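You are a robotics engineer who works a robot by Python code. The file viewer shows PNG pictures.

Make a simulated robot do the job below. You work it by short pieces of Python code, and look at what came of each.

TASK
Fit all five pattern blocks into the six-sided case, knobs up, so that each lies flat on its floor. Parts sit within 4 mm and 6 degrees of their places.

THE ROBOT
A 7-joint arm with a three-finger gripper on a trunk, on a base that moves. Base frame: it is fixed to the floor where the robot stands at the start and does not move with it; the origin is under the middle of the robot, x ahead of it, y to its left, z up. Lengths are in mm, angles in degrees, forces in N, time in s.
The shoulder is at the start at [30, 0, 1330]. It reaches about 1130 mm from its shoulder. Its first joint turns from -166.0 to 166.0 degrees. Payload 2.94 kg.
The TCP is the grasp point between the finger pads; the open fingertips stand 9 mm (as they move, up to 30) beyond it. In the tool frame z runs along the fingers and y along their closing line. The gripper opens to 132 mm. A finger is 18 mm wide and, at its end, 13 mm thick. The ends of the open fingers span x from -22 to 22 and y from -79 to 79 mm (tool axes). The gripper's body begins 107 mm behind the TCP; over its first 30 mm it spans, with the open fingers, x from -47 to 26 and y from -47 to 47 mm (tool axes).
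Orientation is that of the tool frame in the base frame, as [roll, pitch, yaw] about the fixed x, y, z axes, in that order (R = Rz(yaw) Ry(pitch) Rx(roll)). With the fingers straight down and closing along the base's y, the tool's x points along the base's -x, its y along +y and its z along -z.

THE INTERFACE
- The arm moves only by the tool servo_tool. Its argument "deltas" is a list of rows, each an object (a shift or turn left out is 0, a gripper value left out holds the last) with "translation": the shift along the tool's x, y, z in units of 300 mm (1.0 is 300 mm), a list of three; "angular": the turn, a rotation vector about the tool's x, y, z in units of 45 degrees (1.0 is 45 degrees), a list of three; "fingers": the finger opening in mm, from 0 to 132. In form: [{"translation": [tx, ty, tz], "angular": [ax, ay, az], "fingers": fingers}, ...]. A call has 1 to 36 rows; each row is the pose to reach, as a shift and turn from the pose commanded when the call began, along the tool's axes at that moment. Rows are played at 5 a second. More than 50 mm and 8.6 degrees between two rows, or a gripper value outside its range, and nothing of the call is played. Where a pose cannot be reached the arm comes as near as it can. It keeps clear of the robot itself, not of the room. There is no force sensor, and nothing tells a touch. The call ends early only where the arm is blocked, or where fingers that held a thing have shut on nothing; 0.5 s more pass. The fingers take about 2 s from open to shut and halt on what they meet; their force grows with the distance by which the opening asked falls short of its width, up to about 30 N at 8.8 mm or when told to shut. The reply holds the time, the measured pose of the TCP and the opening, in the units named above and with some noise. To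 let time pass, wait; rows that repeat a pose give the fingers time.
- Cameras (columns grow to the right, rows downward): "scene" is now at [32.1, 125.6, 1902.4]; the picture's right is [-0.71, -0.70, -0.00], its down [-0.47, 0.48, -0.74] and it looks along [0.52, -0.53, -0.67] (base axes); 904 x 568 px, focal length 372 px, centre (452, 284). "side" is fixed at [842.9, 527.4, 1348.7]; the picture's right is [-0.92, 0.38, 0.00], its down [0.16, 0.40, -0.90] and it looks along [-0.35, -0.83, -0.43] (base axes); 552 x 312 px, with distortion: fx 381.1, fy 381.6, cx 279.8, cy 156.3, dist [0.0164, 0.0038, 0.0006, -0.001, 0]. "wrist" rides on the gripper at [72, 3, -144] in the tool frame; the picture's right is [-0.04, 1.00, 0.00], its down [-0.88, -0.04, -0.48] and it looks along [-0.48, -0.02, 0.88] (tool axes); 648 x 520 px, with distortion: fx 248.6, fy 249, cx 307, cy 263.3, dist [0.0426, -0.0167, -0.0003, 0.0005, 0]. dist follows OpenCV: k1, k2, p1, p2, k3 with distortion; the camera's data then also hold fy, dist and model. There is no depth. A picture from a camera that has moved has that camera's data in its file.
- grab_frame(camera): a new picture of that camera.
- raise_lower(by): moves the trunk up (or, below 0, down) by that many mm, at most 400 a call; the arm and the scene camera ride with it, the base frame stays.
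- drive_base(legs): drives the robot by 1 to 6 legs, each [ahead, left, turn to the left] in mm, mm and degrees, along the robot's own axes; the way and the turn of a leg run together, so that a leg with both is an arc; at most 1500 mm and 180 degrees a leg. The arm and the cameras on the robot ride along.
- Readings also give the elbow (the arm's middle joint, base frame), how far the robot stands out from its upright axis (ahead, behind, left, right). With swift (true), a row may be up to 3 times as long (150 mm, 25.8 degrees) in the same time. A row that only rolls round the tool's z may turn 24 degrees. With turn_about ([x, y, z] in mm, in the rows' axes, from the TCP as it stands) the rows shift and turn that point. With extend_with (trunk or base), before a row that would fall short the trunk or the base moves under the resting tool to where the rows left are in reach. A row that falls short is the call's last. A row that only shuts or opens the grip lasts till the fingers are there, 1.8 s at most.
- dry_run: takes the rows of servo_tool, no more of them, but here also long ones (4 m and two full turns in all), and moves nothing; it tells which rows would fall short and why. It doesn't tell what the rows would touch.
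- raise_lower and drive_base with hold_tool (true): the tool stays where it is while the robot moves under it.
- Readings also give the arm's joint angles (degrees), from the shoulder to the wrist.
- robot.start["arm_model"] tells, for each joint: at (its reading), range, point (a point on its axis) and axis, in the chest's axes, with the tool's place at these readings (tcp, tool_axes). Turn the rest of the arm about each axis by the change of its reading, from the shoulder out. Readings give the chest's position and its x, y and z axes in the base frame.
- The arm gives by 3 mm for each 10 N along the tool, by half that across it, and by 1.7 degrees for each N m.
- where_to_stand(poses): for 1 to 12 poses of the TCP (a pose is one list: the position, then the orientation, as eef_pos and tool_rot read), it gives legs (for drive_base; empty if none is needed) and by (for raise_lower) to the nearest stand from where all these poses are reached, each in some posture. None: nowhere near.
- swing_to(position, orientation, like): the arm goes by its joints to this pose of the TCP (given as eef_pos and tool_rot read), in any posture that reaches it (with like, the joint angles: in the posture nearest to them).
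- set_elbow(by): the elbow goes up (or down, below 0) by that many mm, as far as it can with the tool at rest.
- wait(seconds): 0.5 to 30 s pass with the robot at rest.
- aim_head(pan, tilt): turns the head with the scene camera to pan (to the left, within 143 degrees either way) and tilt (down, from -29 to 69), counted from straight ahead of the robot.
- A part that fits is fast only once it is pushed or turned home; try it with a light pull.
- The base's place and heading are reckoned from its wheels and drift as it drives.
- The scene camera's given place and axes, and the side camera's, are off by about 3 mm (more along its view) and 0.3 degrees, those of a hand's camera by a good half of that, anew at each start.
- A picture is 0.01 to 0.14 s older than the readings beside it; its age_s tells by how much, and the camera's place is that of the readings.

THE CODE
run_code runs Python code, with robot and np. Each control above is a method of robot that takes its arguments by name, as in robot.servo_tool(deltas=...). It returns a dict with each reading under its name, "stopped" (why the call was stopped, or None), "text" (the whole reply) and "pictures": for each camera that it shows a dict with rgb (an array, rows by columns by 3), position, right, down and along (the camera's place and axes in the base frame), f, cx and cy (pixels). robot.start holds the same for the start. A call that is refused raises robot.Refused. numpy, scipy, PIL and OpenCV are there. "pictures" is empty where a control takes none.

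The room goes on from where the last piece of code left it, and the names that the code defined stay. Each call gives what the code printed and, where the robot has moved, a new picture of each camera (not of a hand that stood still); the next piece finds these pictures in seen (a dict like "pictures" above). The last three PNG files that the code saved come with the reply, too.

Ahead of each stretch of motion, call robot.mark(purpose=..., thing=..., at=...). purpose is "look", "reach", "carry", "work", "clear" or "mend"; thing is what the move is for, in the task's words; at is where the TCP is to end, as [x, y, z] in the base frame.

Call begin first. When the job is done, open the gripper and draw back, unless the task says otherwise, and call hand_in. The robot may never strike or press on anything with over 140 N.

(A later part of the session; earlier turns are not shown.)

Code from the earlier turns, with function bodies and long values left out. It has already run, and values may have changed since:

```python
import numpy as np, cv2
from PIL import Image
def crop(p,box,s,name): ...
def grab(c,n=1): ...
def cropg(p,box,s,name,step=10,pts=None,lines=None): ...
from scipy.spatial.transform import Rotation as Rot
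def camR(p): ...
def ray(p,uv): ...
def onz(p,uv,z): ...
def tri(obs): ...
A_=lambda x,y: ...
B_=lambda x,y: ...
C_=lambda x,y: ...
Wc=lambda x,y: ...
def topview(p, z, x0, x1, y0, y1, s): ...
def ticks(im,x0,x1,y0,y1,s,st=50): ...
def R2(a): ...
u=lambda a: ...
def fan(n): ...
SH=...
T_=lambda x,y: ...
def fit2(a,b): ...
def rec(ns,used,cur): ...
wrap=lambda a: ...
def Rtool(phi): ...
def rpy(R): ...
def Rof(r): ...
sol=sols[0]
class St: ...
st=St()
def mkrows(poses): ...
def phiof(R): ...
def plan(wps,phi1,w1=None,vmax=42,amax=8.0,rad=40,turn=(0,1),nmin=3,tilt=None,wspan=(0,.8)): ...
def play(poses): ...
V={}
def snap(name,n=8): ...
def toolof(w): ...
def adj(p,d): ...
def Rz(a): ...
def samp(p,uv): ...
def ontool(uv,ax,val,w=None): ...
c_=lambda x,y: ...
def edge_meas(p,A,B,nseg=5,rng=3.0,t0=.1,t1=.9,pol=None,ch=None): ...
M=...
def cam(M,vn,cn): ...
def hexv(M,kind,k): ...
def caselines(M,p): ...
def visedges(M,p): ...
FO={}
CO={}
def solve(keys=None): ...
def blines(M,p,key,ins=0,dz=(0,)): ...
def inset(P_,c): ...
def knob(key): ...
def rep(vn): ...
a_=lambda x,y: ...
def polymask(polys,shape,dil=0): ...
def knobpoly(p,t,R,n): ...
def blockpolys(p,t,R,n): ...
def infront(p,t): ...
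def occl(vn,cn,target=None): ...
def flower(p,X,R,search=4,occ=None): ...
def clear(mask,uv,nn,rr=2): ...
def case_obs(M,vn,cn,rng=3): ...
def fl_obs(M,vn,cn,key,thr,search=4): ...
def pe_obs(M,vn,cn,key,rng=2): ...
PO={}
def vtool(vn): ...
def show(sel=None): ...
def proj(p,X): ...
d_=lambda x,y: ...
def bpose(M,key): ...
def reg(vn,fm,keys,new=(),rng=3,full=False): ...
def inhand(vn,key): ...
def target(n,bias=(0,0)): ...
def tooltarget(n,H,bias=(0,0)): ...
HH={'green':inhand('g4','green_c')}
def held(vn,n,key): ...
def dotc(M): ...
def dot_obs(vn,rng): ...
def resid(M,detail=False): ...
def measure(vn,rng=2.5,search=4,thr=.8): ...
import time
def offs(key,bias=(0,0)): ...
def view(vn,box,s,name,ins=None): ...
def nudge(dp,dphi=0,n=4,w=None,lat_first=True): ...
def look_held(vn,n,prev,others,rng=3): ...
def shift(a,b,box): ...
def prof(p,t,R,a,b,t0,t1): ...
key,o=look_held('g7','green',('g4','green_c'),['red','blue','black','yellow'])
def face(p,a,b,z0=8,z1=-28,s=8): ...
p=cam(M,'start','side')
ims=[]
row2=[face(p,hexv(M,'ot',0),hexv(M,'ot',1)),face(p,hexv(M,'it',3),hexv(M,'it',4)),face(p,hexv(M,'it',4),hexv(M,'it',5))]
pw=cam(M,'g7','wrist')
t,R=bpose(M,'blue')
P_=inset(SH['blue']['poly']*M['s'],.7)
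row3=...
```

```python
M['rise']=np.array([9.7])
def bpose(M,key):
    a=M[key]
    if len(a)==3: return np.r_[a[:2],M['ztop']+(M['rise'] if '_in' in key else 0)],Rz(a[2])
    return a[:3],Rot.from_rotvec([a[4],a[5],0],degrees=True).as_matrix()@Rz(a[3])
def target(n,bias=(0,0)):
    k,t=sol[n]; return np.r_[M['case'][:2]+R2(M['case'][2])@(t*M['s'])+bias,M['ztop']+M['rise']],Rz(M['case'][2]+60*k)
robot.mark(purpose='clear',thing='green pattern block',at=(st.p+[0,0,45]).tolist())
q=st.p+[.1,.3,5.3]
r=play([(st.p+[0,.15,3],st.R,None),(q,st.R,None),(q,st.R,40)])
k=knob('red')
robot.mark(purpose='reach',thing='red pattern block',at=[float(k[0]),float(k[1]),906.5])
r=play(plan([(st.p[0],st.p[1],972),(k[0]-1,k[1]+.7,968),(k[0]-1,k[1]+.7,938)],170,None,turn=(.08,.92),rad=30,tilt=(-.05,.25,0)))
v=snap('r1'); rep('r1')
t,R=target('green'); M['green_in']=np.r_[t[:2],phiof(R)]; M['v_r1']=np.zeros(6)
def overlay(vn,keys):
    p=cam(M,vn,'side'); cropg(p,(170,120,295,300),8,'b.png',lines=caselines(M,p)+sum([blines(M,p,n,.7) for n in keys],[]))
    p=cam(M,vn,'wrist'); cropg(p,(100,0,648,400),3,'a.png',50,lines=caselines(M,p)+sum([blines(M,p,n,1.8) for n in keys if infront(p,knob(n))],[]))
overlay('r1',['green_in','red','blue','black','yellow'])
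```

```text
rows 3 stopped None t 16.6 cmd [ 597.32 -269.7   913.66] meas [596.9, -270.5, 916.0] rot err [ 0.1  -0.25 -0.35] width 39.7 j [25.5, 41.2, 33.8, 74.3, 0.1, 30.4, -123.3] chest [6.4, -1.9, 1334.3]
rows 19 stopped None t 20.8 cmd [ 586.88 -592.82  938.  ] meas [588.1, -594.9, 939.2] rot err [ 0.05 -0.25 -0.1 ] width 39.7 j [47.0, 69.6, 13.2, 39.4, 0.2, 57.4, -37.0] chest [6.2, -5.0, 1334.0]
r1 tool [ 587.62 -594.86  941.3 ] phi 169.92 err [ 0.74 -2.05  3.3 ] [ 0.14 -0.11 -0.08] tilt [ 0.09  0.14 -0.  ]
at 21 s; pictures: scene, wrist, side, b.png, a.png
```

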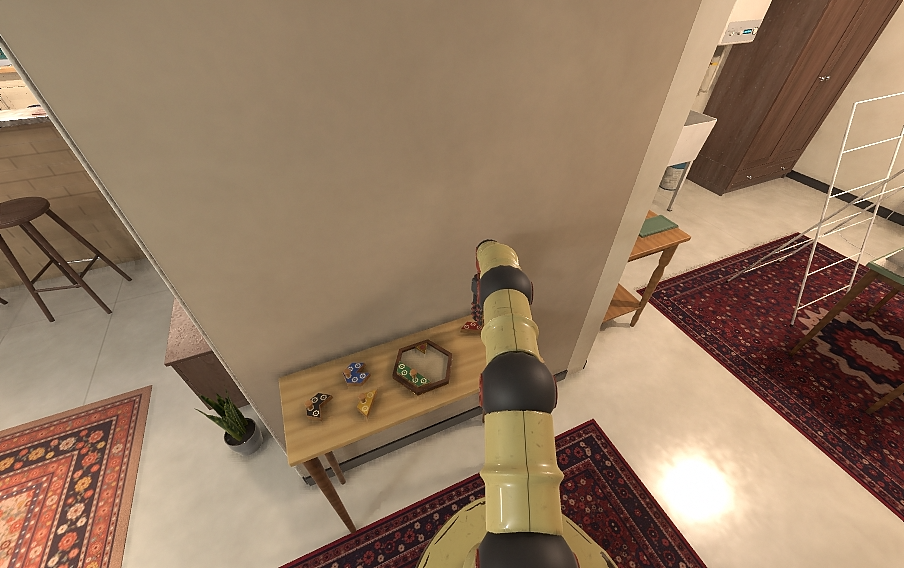

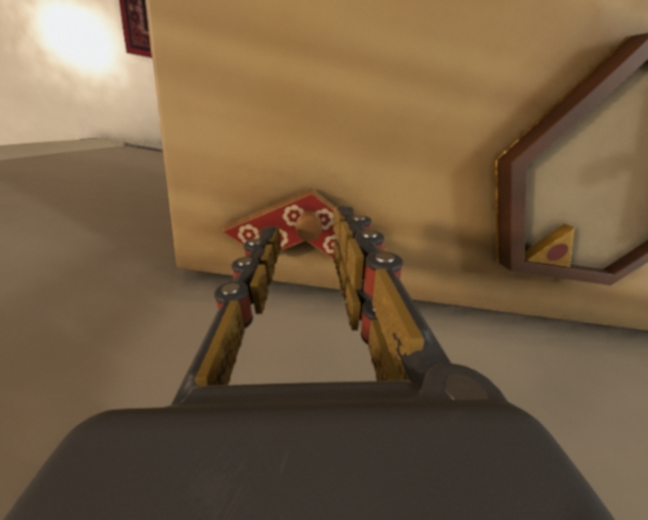

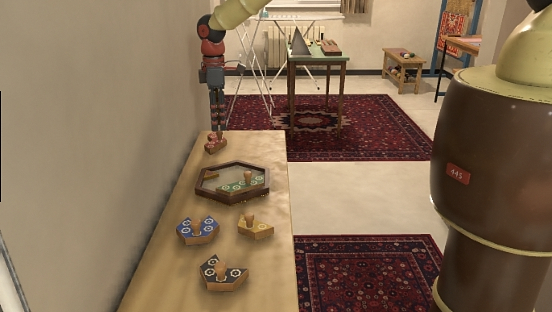

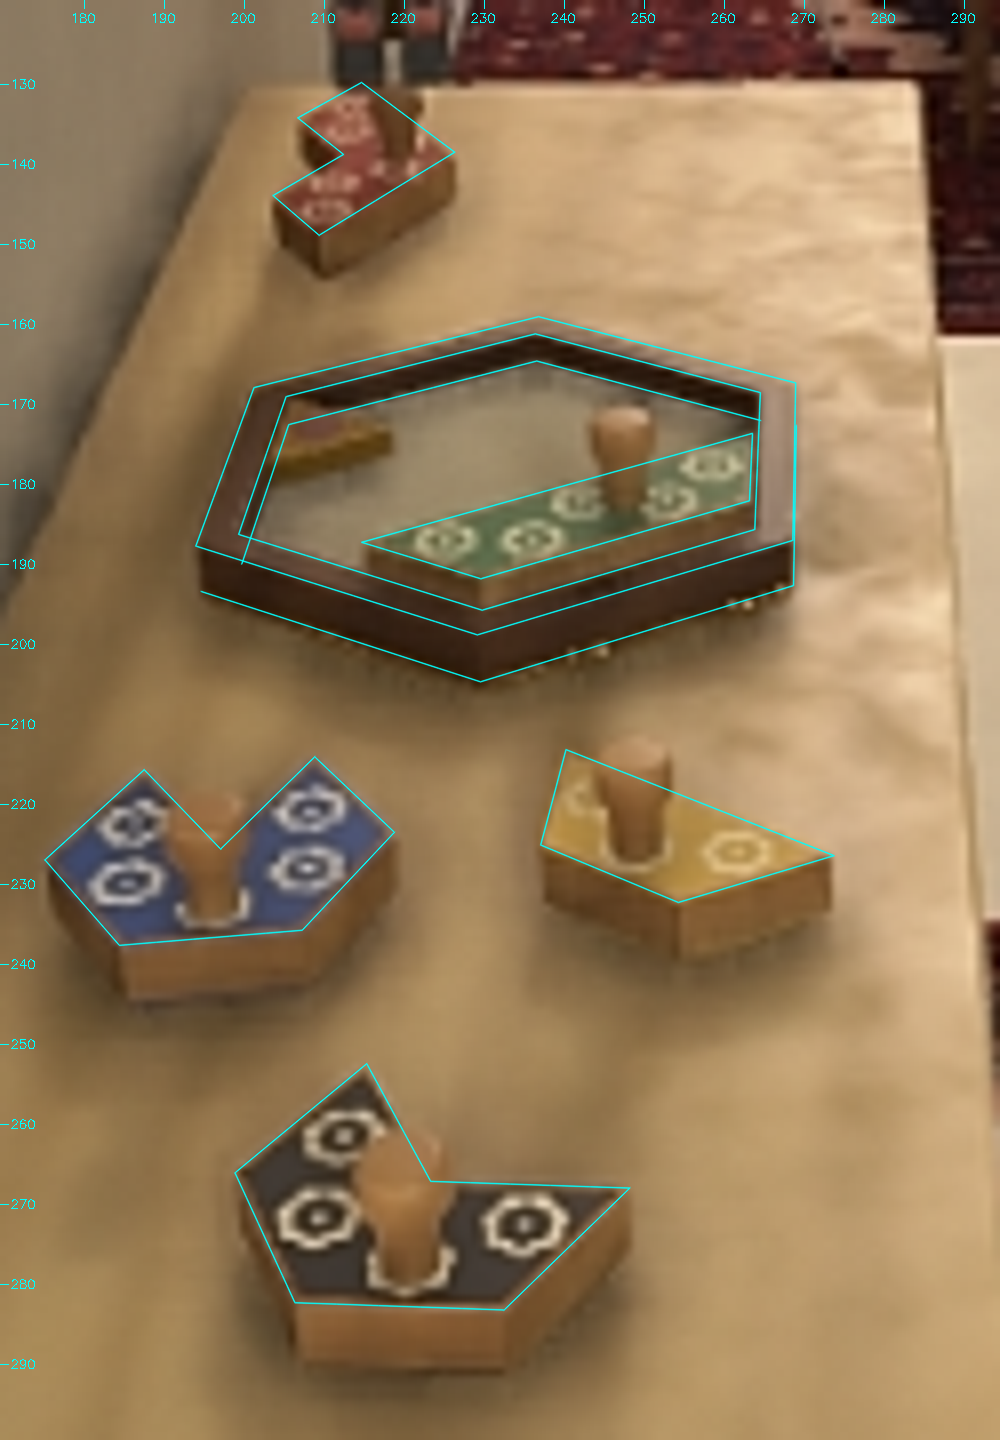

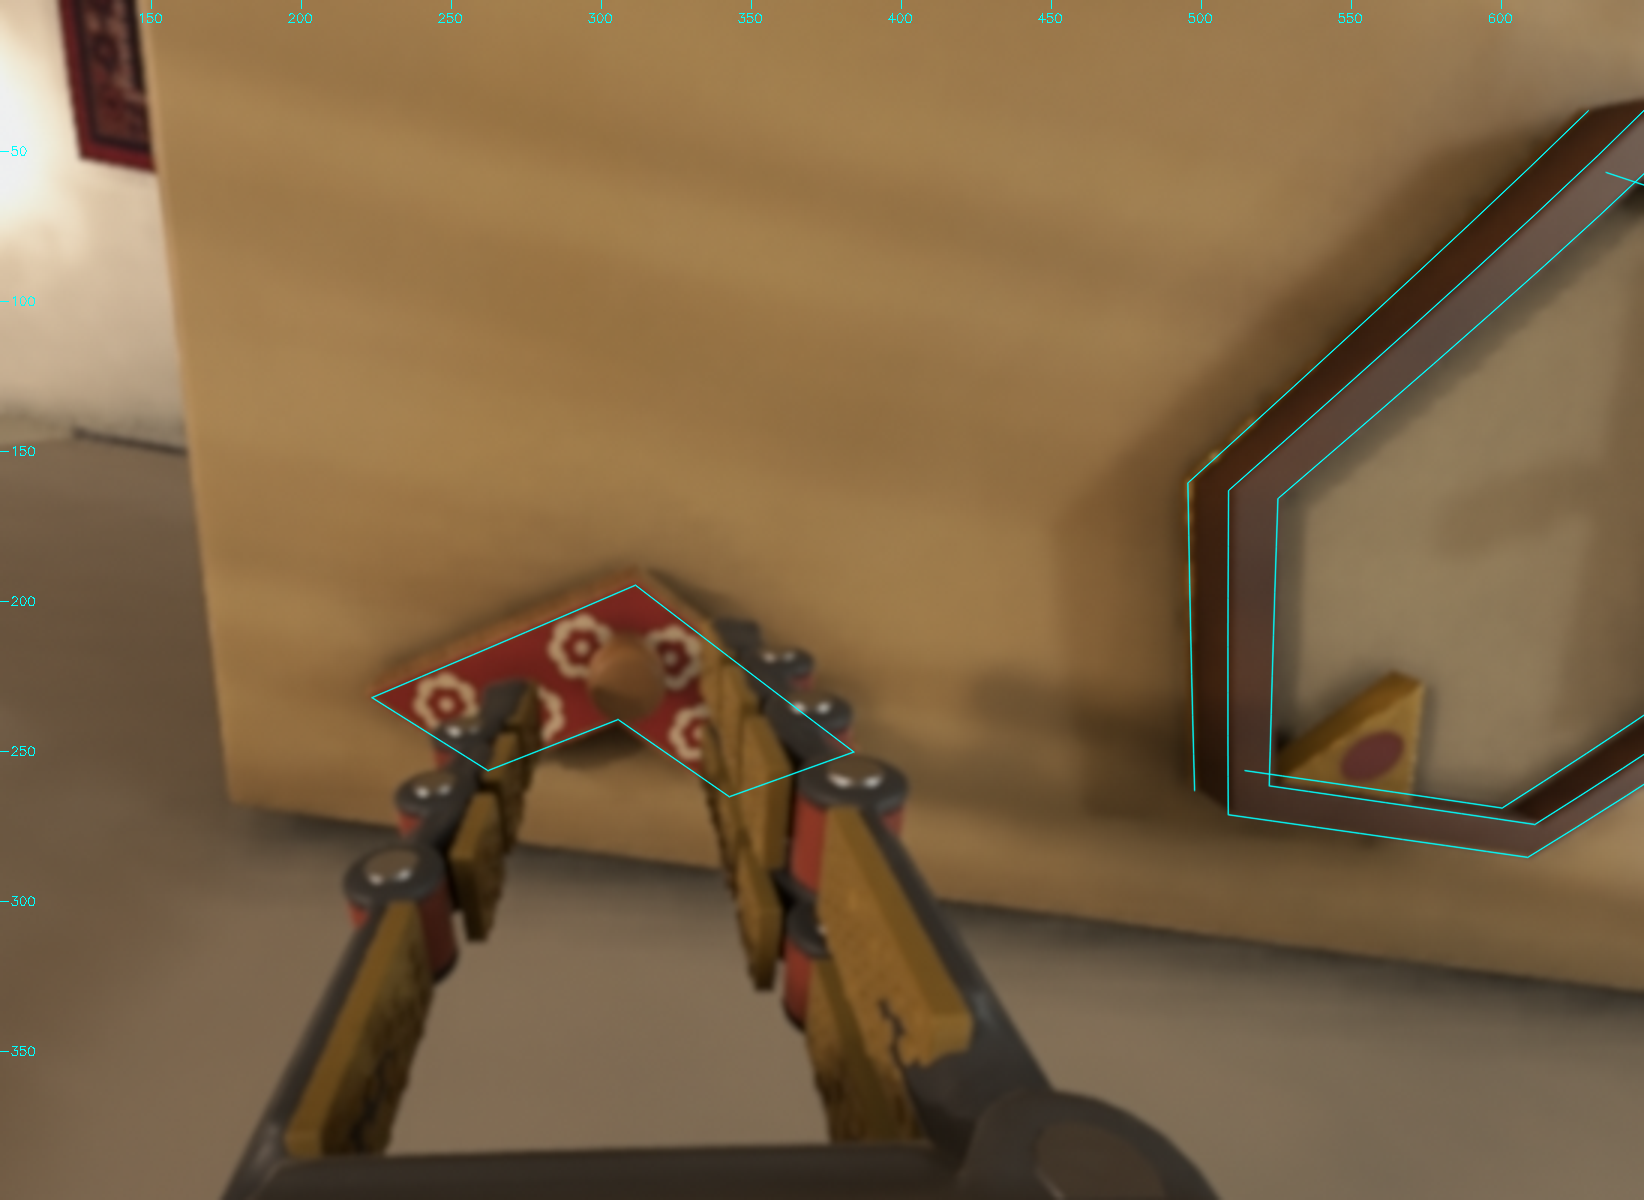

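```python
def knob_in_tool(vn,key):
    pt,Rt=vtool(vn); return Rt.T@(knob(key)-pt)
def grasp(n,tag,others,zg=906.8):
    v1,v2,v3=tag+'1',tag+'2',tag+'3'
    reg(v1,'open',[n]+others,[n]); pt,Rt=vtool(v1); k=knob(n); d=np.r_[k[:2],zg]-pt; print('to go',d)
    assert np.linalg.norm(d[:2])<4 and len(FO[v1,'wrist',n])+len(PO[v1,'wrist',n])>=4
    robot.mark(purpose='reach',thing=n+' pattern block',at=[float(k[0]),float(k[1]),zg])
    r=play(nudge(d,n=4)); assert r['stopped'] is None
    snap(v2); reg(v2,'open',[n]+others,[]); kt=knob_in_tool(v2,n); print('knob in tool',kt)
    rr=resid(M,True); e=np.concatenate([rr.get((x,v2,'wrist',n),[]) for x in 'fp'])
    assert len(e)>=5 and np.median(abs(e))<4 and np.abs(kt[:2]).max()<2.2, 'check'
    r=play([(st.p,st.R,0)]); snap(v3); M[n+'_c']=M[n].copy(); reg(v3,'shut',[n+'_c']+others,[n+'_c'])
    HH[n]=inhand(v3,n+'_c'); print('held',knob_in_tool(v3,n+'_c'),M[n+'_c']-M[n])
grasp('red','r',['green_in','blue','black','yellow'])
view('r3',(170,150,450,330),5,'a.png')
```

```text
{('f', 'r1', 'wrist', 'red'): (4, 0.53), ('c', 'r1', 'wrist'): (39, 1.72), 'v_r1': (6, 0.91), ('p', 'r1', 'wrist', 'red'): (8, 0.42), ('d', 'r1'): (12, 0.81)}
to go [ -0.48   1.55 -33.72]
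rows 4 stopped None t 22.1 cmd [ 586.41 -591.27  904.28] meas [587.4, -590.8, 905.5] rot err [ 0.03 -0.35  0.  ] width 39.7 j [46.8, 72.7, 13.4, 37.9, 0.2, 55.6, -36.8] chest [5.9, -5.1, 1334.0]
{('f', 'r2', 'wrist', 'red'): (4, 1.08), ('c', 'r2', 'wrist'): (35, 1.46), 'v_r2': (6, 0.61), ('p', 'r2', 'wrist', 'red'): (6, 0.45), ('d', 'r2'): (12, 0.62)}
knob in tool [-0.49 -2.65 36.03]
Traceback (most recent call last):
  File "code25", line 15, in <module>
    grasp('red','r',['green_in','blue','black','yellow'])
    ~~~~~^^^^^^^^^^^^^^^^^^^^^^^^^^^^^^^^^^^^^^^^^^^^^^^^
  File "code25", line 12, in grasp
    assert len(e)>=5 and np.median(abs(e))<4 and np.abs(kt[:2]).max()<2.2, 'check'
           ^^^^^^^^^^^^^^^^^^^^^^^^^^^^^^^^^^^^^^^^^^^^^^^^^^^^^^^^^^^^^^
AssertionError: check
at 22 s; pictures: scene, wrist, side
```

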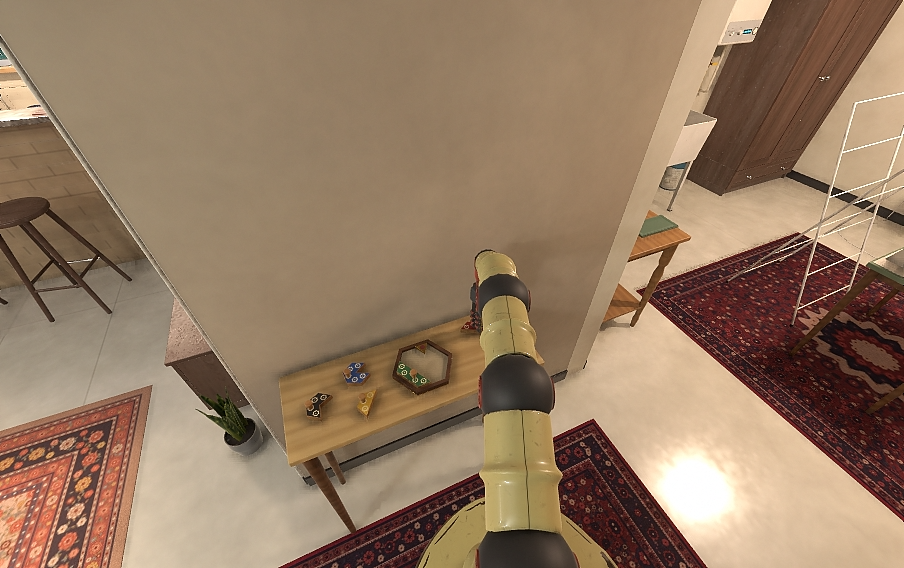

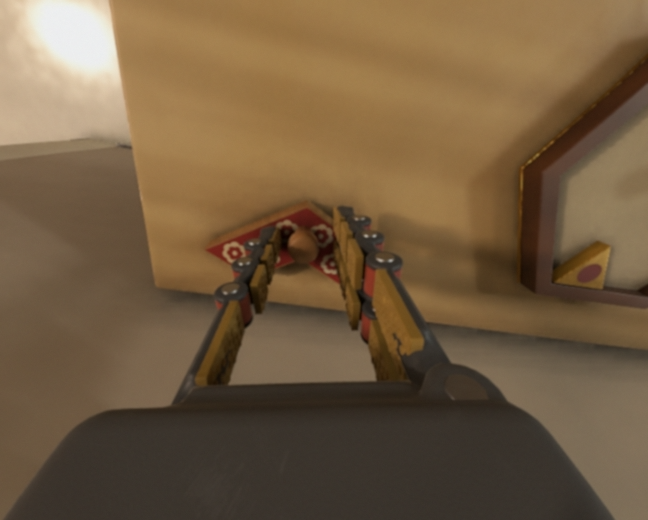

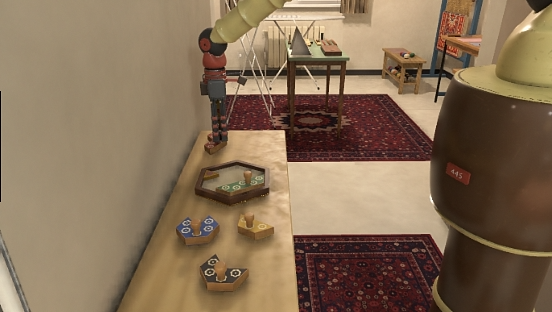

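```python
def close_on(n,tag,others,zg=906.8,gain=.8):
    v2,v3=tag+'2',tag+'3'; pt,Rt=vtool(v2); d=np.r_[knob(n)[:2],zg]-pt; print('err before',pt-st.p,'to go',d)
    rows=[]
    if np.linalg.norm(d[:2])>1.5: q=st.p+gain*d; rows=[(q,st.R,36),(q,st.R,32)]
    else: q=st.p
    r=play(rows+[(q,st.R,0)]); snap(v3); M[n+'_c']=M[n].copy(); reg(v3,'shut',[n+'_c']+others,[n+'_c'])
    HH[n]=inhand(v3,n+'_c'); print('held',knob_in_tool(v3,n+'_c'),M[n+'_c']-M[n],'err after',vtool(v3)[0]-st.p)
close_on('red','r',['green_in','blue','black','yellow'])
view('r3',(170,150,450,330),5,'a.png')
```

```text
err before [1.42 0.41 0.72] to go [ 0.04 -2.67  1.8 ]
rows 3 stopped None t 23.9 cmd [ 586.44 -593.4   905.72] meas [587.2, -592.2, 905.8] rot err [ 0.17 -0.17 -0.1 ] width 19.7 j [46.9, 73.0, 13.1, 37.6, 0.1, 56.2, -36.9] chest [6.0, -5.3, 1334.0]
{('f', 'r3', 'wrist', 'red_c'): (2, 0.31), ('c', 'r3', 'wrist'): (36, 1.6), 'v_r3': (6, 1.35), ('p', 'r3', 'wrist', 'red_c'): (8, 0.54), ('d', 'r3'): (12, 0.41)}
held [-1.77 -0.2  37.93] [ 0.85  0.5  -0.6 ] err after [0.65 0.45 1.19]
at 24 s; pictures: scene, wrist, side, a.png
```

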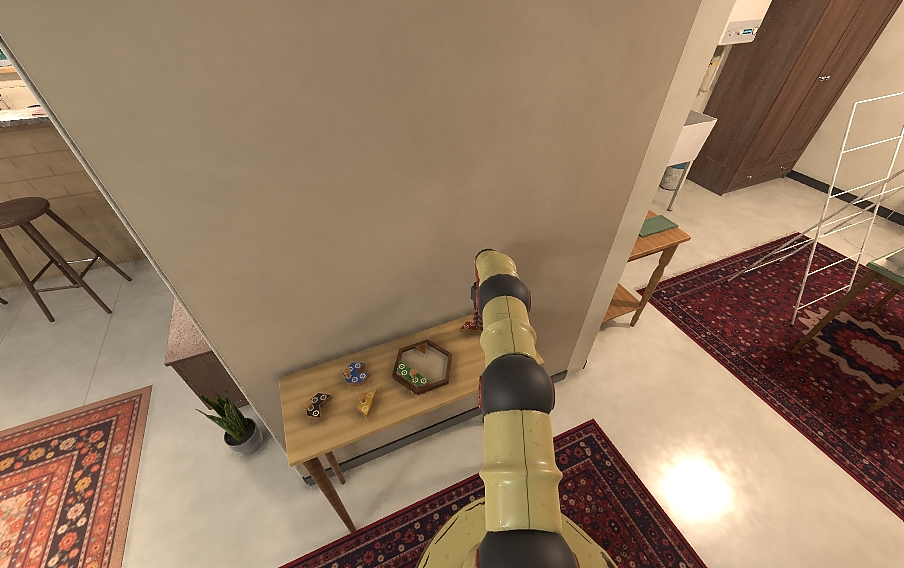

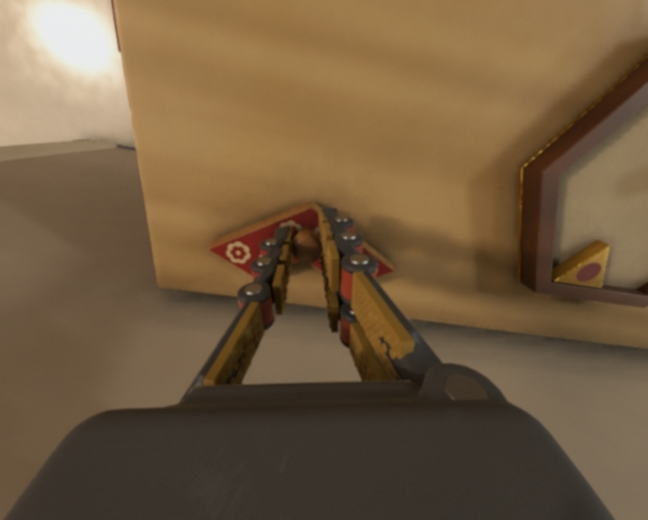

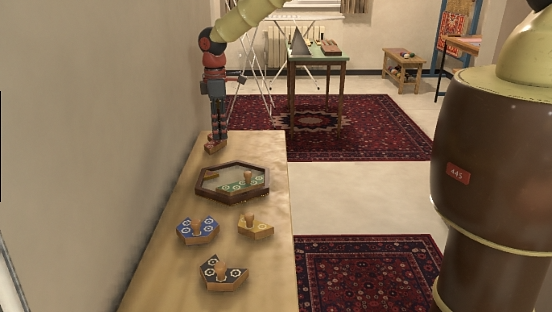

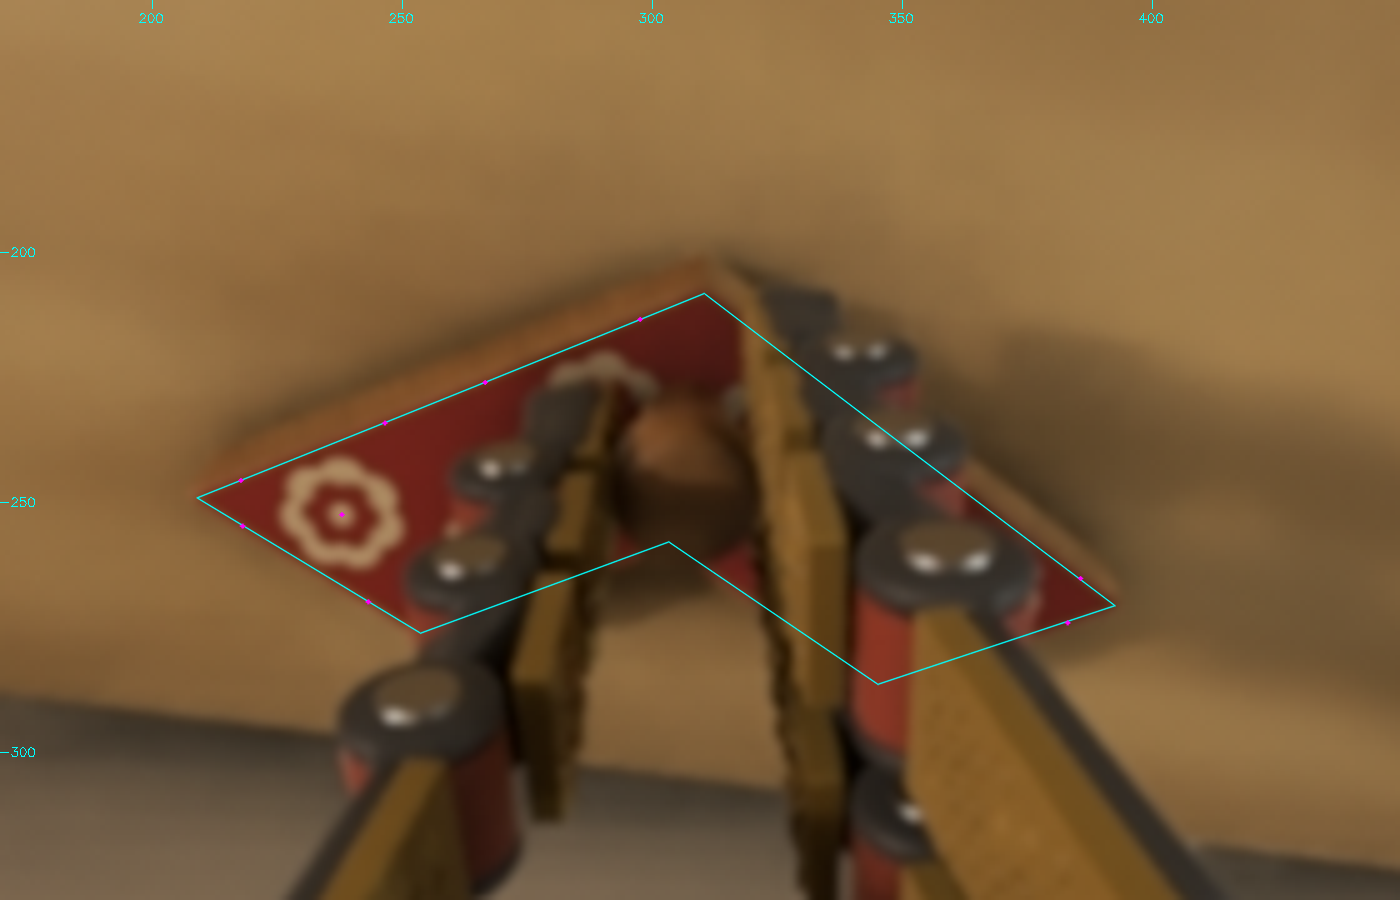

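```python
def carry(n,tag,others,zc,hov,bias=(0,0)):
    pt,Rt=tooltarget(n,HH[n],bias); print('place',pt,phiof(Rt))
    robot.mark(purpose='carry',thing=n+' pattern block',at=pt.tolist())
    q=pt+[-.7,.3,hov-1.5]
    r=play(plan([(st.p[0],st.p[1],zc),(q[0],q[1],zc),q],phiof(Rt)+.1,None,turn=(.1,.88),rad=25,tilt=(0,.25,0)))
    assert r['stopped'] is None
    return look_held(tag+'4',n,(tag+'3',n+'_c'),others)
oth=['green_in','blue','black','yellow']
key,o=carry('red','r',oth,955,13)
FO['r1','side','green_in']=fl_obs(M,'r1','side','green_in',.7)
reg('r4','shut',[key]+oth,[key,'green_in'],rng=2)
_r=resid
def resid(M,detail=False):
    r=_r(M,True); r['rise']=(M['rise']-9.8)/.3
    for k in r:
        if k[0]=='p' and k[3].startswith('blue'): r[k]=r[k]*.4
    return r if detail else np.concatenate(list(r.values()))
t0=time.time(); sd=solve(); print(time.time()-t0)
for k in('he','s','ztop','rise','case','cz','ca','dot',key): print(k,M[k],sd[k])
print(offs(key),offs('green_in'))
view('r4',(90,60,520,380),3,'a.png')
p=cam(M,'r4','side');cropg(p,(185,125,285,210),12,'b.png',lines=blines(M,p,key,.7))
```

```text
place [ 592.71 -394.79  916.6 ] 258.6439838230937
rows 16 stopped None t 28.0 cmd [ 592.01 -394.49  928.1 ] meas [593.3, -394.3, 930.6] rot err [ 0.14 -0.07 -0.24] width 19.7 j [35.0, 47.2, 28.8, 65.4, 0.2, 38.4, -113.7] chest [6.3, -3.5, 1333.7]
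{('f', 'r4', 'wrist', 'red_hr4'): (2, 0.21), ('f', 'r4', 'wrist', 'green_in'): (6, 2.49), ('c', 'r4', 'wrist'): (21, 2.47), 'v_r4': (6, 1.48), ('p', 'r4', 'wrist', 'red_hr4'): (8, 0.28), ('p', 'r4', 'wrist', 'green_in'): (4, 3.43), ('l', 'r4', 'red_hr4'): (6, 0.08), ('d', 'r4'): (3, 2.43)}
r4 offset from place [-0.09 -1.45 16.36] [ 0.37 -0.05 -0.16] tool-cmd [ 0.54 -1.95  4.86] [ 0.11 -0.05 -0.26]
{('f', 'r4', 'wrist', 'red_hr4'): (2, 0.21), ('f', 'r4', 'wrist', 'green_in'): (6, 0.72), ('c', 'r4', 'wrist'): (21, 1.44), 'v_r4': (6, 0.85), ('p', 'r4', 'wrist', 'red_hr4'): (8, 0.29), ('p', 'r4', 'wrist', 'green_in'): (4, 3.07), ('l', 'r4', 'red_hr4'): (6, 0.08), ('d', 'r4'): (3, 4.57)}
14.607120513916016
he [ 0.56 -1.23  0.06 -0.35 -0.2  -0.07] [0.26 0.45 0.89 0.04 0.06 0.08]
s [46.03] [0.09]
ztop [869.25] [1.05]
rise [9.03] [0.24]
case [ 617.93 -328.88    8.53] [0.37 0.38 0.1 ]
cz [869.28  11.14  16.6 ] [1.06 0.13 0.09]
ca [80.36 92.18] [0.14 0.16]
dot [-0.23  0.08  1.    8.77] [0.1  0.09 0.09 0.03]
red_hr4 [ 584.54 -415.63  892.51    8.47    0.25   -0.04] [0.44 0.38 1.18 0.2  0.34 0.32]
(array([ 0.32, -1.09, 14.33]), array([ 0.25, -0.04, -0.06])) (array([-0.79, -1.96,  0.  ]), array([0.  , 0.  , 0.05]))
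at 28 s; pictures: scene, wrist, side, a.png, b.png
```

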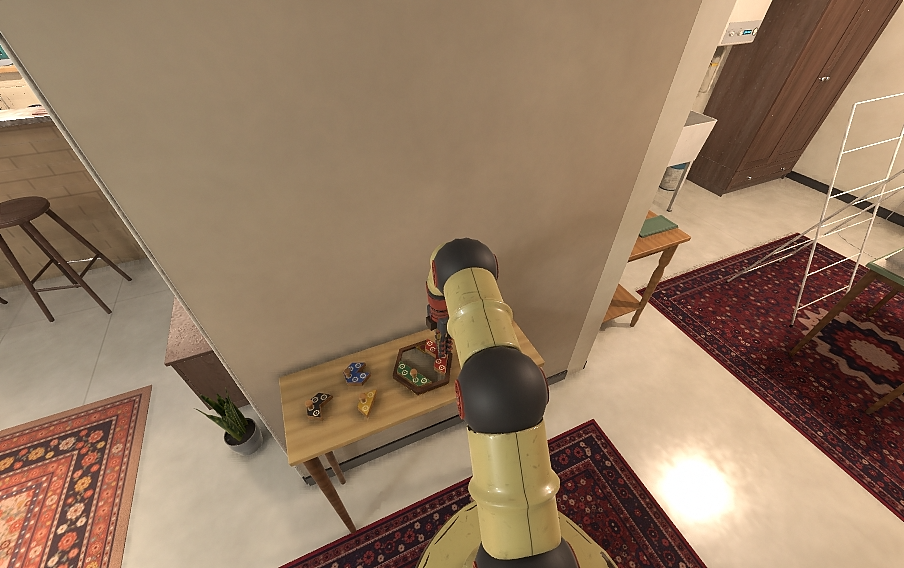

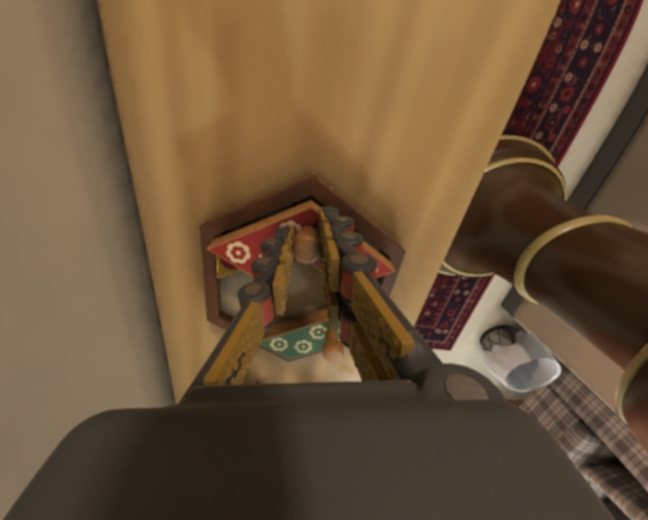

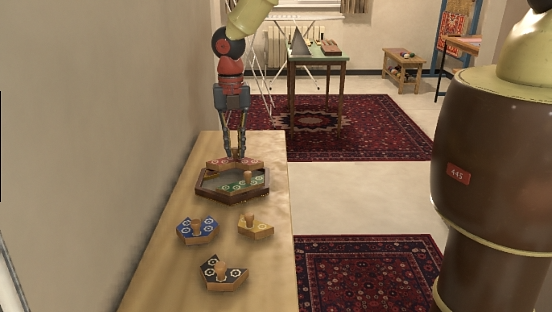

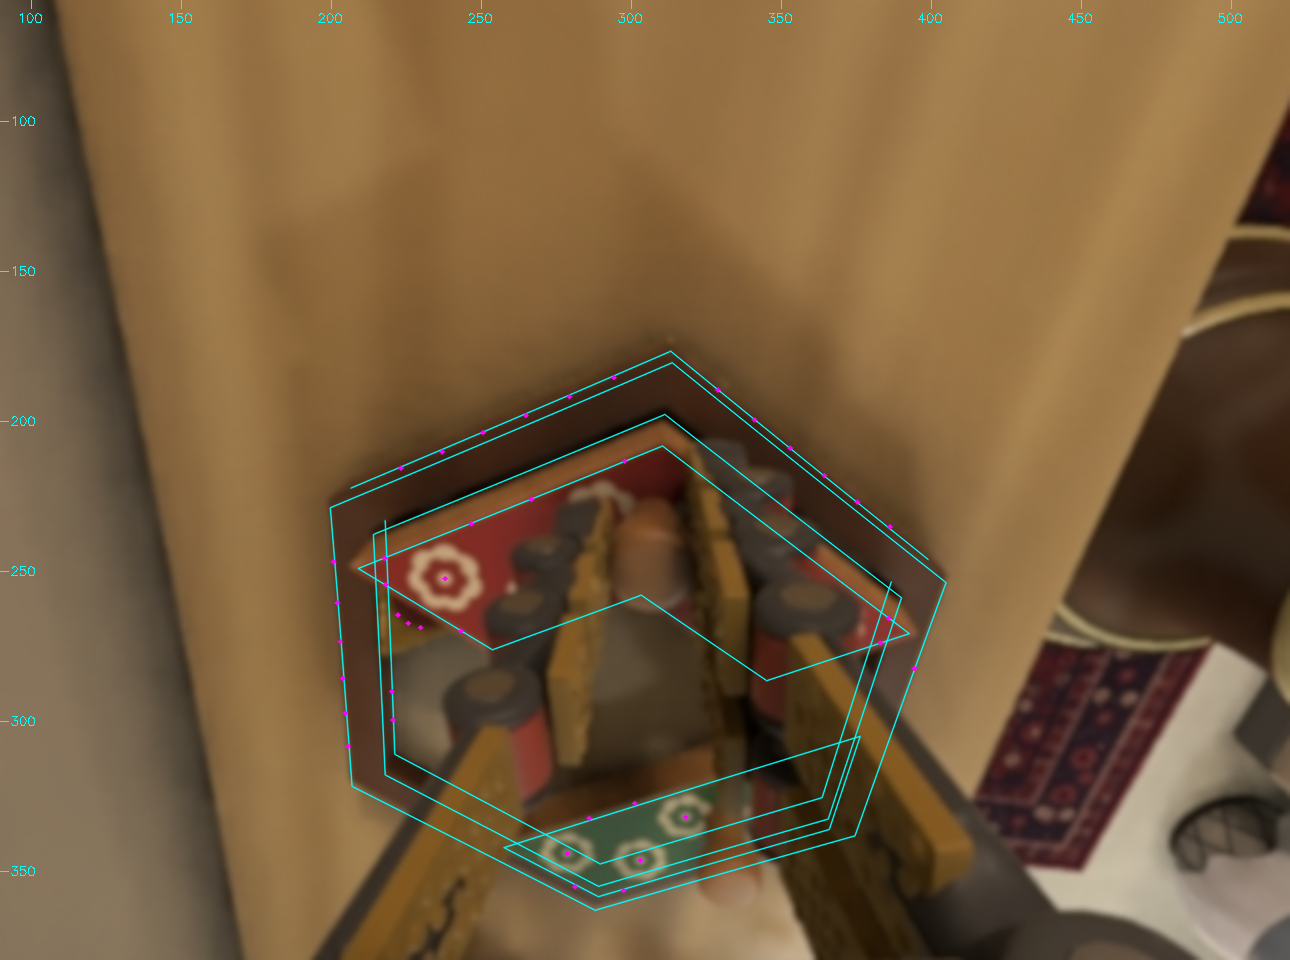

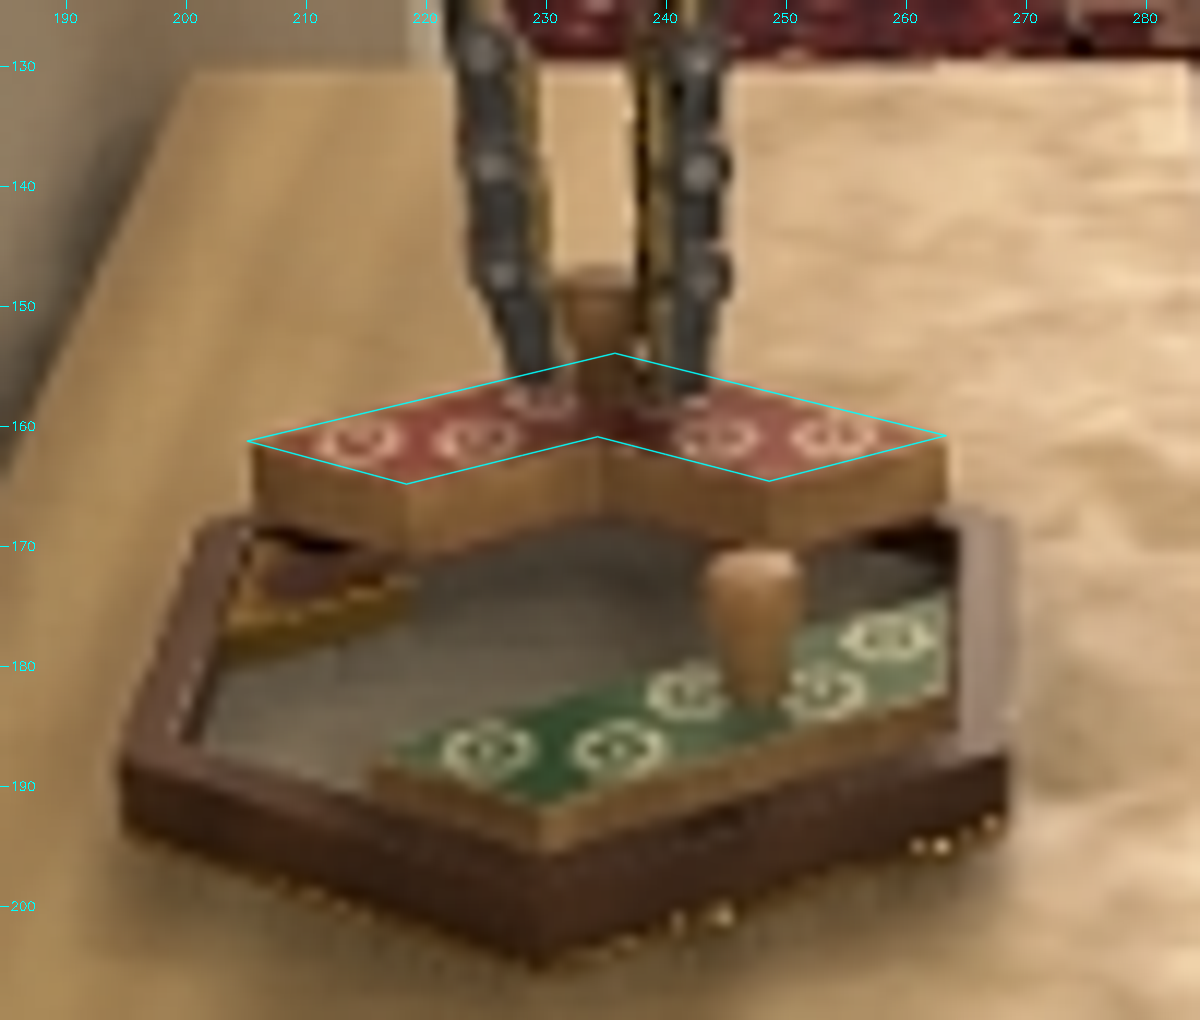

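```python
for vn,k in(('g5','green_h5'),('g6','green_hg6'),('g7','green_hg7'),('r1','green_in'),('r4','green_in'),('r4',key)):
    o=fl_obs(M,vn,'side',k,.55,5); p=cam(M,vn,'side'); t,R=bpose(M,k)
    print(vn,k,[(i,uv.round(2).tolist(),round(q,2),(uv-proj(p,t+R@np.r_[SH[k.split('_')[0]]['cells'][i]*M['s'],0])[0]).round(2).tolist()) for i,uv,q in o])
g=lambda vn,cn:V[vn][cn]['rgb'].astype(np.float32).mean(2)
print('green g7->r1',shift(g('g7','side'),g('r1','side'),(220,183,242,191)),'case start->r4',shift(g('start','side'),g('r4','side'),(192,196,272,208)),shift(g('start','side'),g('r1','side'),(190,160,215,200)))
rr=resid(M,True)
for (vn,cn),o in CO.items():
    if not o: continue
    e=-rr['c',vn,cn]*.35; d={}
    for x,ee in zip(o,e): d.setdefault(x[0]+str(x[1]),[]).append(ee)
    print(vn,cn,{k:round(float(np.median(v)),2) for k,v in d.items()})
for vn in V: print(vn,M['v_'+vn])
p=cam(M,'r4','wrist'); q=dict(p); q['rgb']=((p['rgb']/255.)**.6*280).clip(0,255).astype(np.uint8); cropg(q,(190,165,420,375),6,'a.png',20)
```

```text
g5 green_h5 [(3, [235.37, 181.35], 0.69, [-0.16, 0.06]), (4, [224.54, 181.45], 0.77, [0.02, 0.03])]
g6 green_hg6 [(3, [235.86, 185.36], 0.7, [-0.16, 0.26]), (4, [224.99, 185.45], 0.77, [-0.06, 0.3])]
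g7 green_hg7 [(3, [236.09, 186.91], 0.65, [-0.11, 0.14]), (4, [225.26, 187.08], 0.75, [-0.01, 0.27])]
r1 green_in [(0, [258.5, 177.69], 0.79, [0.0, 0.03]), (1, [253.03, 182.31], 0.7, [0.15, 0.16]), (2, [242.19, 182.41], 0.73, [-0.04, 0.16]), (3, [236.11, 186.93], 0.77, [-0.01, -0.02]), (4, [225.24, 187.08], 0.75, [0.03, 0.03])]
r4 green_in [(0, [258.5, 177.7], 0.81, [0.0, 0.03]), (1, [253.03, 182.31], 0.69, [0.14, 0.16]), (2, [242.25, 182.39], 0.77, [0.01, 0.14]), (3, [236.16, 186.9], 0.74, [0.05, -0.05]), (4, [225.19, 187.05], 0.72, [-0.01, -0.0])]
r4 red_hr4 [(0, [214.49, 161.48], 0.63, [0.0, 0.3]), (5, [254.07, 160.85], 0.69, [0.07, -0.02])]
green g7->r1 (0.926, array([-0.02, -0.01], dtype=float32)) case start->r4 (0.938, array([ 0.07, -0.36], dtype=float32)) (0.896, array([-0.38, -0.12], dtype=float32))
g1 wrist {'ib0': 0.9, 'it0': -0.61, 'ot0': 0.15, 'ib1': -0.21, 'it1': 0.72, 'ot1': -0.35, 'it2': -0.18, 'ob2': 0.37, 'it3': -0.22, 'ot3': 0.43, 'ob3': -0.54, 'it4': -0.32, 'ot4': 0.35, 'ib5': 0.53, 'it5': -0.28, 'ot5': -0.01}
start side {'it0': 0.03, 'ot0': -0.08, 'ob0': 0.63, 'it1': -0.17, 'ot1': -0.1, 'ob1': -0.06, 'ob2': 0.11, 'ib3': 0.13, 'it3': 0.03, 'ot3': -0.04, 'ib4': 0.2, 'it4': -0.1, 'ot4': -0.04, 'ib5': -0.2, 'it5': -0.06, 'ot5': 0.08}
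start scene {'ib0': -0.08, 'it0': 0.56, 'ot0': -0.02, 'it1': -0.04, 'ot1': 0.24, 'ob1': -0.11, 'it2': 0.01, 'ot2': -0.01, 'ob2': 0.21, 'it3': -0.0, 'ob3': -0.07, 'ib4': 0.14, 'it4': -0.11, 'ot4': 0.03, 'ib5': 0.15, 'it5': -0.08, 'ot5': 0.07}
start wrist {'ib0': 0.72, 'ib1': 0.01, 'ot1': 0.03, 'it2': 0.12, 'ot2': 0.18, 'ob2': 0.11, 'it3': 0.02, 'ot3': 0.4, 'ob3': 0.06, 'ib4': 0.08, 'ot4': 0.07}
g2 wrist {'it2': -0.01, 'ot2': -0.18, 'ob2': 0.79, 'it3': -0.08, 'ot3': 0.04, 'ob3': -0.2, 'it4': 0.04, 'ot4': 0.37, 'ot5': 0.17}
g3 wrist {'it3': -0.14, 'ot3': 0.3, 'ob3': -0.1, 'it4': 0.27, 'ob4': -1.46, 'ot5': -0.05}
g4 wrist {'it3': -0.12, 'ot3': 0.34, 'ob3': -0.2, 'it4': 0.37, 'ob4': -1.94, 'ot5': -0.04}
g5 wrist {'ib0': 0.09, 'it0': -0.48, 'ot0': -0.13, 'ib2': -0.12, 'it2': 0.12, 'ot2': 0.22, 'ib3': -0.54, 'it3': 0.14, 'ot3': 0.14, 'ib5': -0.34, 'it5': -0.08, 'ot5': 0.13}
g6 wrist {'ib0': 0.12, 'it0': -0.55, 'ot0': -0.17, 'ib2': -0.06, 'it2': 0.16, 'ot2': 0.19, 'ib3': -0.5, 'it3': 0.1, 'ot3': 0.1, 'ib5': -0.29, 'it5': -0.2, 'ot5': 0.12}
g7 wrist {'ib0': 0.23, 'it0': -0.54, 'ot0': -0.16, 'ib2': -0.17, 'it2': 0.19, 'ot2': 0.18, 'ib3': -0.51, 'it3': 0.05, 'ot3': 0.13, 'ib5': -0.34, 'it5': -0.23, 'ot5': 0.12}
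r1 wrist {'ib0': 0.79, 'it0': 0.29, 'ot0': 0.02, 'it3': 0.42, 'ot3': -0.37, 'ob3': 0.05, 'it4': 0.42, 'ot4': -0.44, 'ob4': 0.04, 'ib5': -0.12, 'ot5': -0.16}
r2 wrist {'it3': 0.17, 'ot3': -0.41, 'ob3': 0.03, 'it4': 0.5, 'ot4': -0.59, 'ob4': 0.07, 'ib5': 0.1, 'it5': -0.49, 'ot5': 0.01}
r3 wrist {'it3': 0.15, 'ot3': -0.3, 'ob3': 0.03, 'it4': 0.37, 'ot4': -0.56, 'ob4': 0.06, 'ib5': 0.17, 'it5': -0.51, 'ot5': 0.0}
r4 wrist {'ot2': -0.21, 'ob3': 0.12, 'ob4': -0.54, 'ib5': 0.16, 'ot5': 0.37}
start [ 0.47  0.72 -0.23 -0.01  0.05  0.13]
g1 [ 0.25 -0.7  -0.62  0.02 -0.06 -0.02]
g2 [-0.16  0.61  0.83 -0.04 -0.01 -0.02]
g3 [-0.45 -0.6  -0.25 -0.04 -0.13  0.03]
g4 [ 0.43 -0.74  0.35 -0.04 -0.06 -0.06]
g5 [-0.05  0.3  -0.44  0.05  0.01 -0.  ]
g6 [-0.22  0.03  0.29  0.02 -0.02  0.03]
g7 [0.4  0.21 0.14 0.06 0.07 0.05]
r1 [ 0.29  0.17  0.73 -0.04 -0.01 -0.08]
r2 [-0.39 -0.06  0.11 -0.01 -0.   -0.03]
r3 [-0.87  0.64 -0.86 -0.04  0.07  0.02]
r4 [-0.1  -0.96 -0.17  0.05  0.03 -0.03]
at 28 s; pictures: a.png
```

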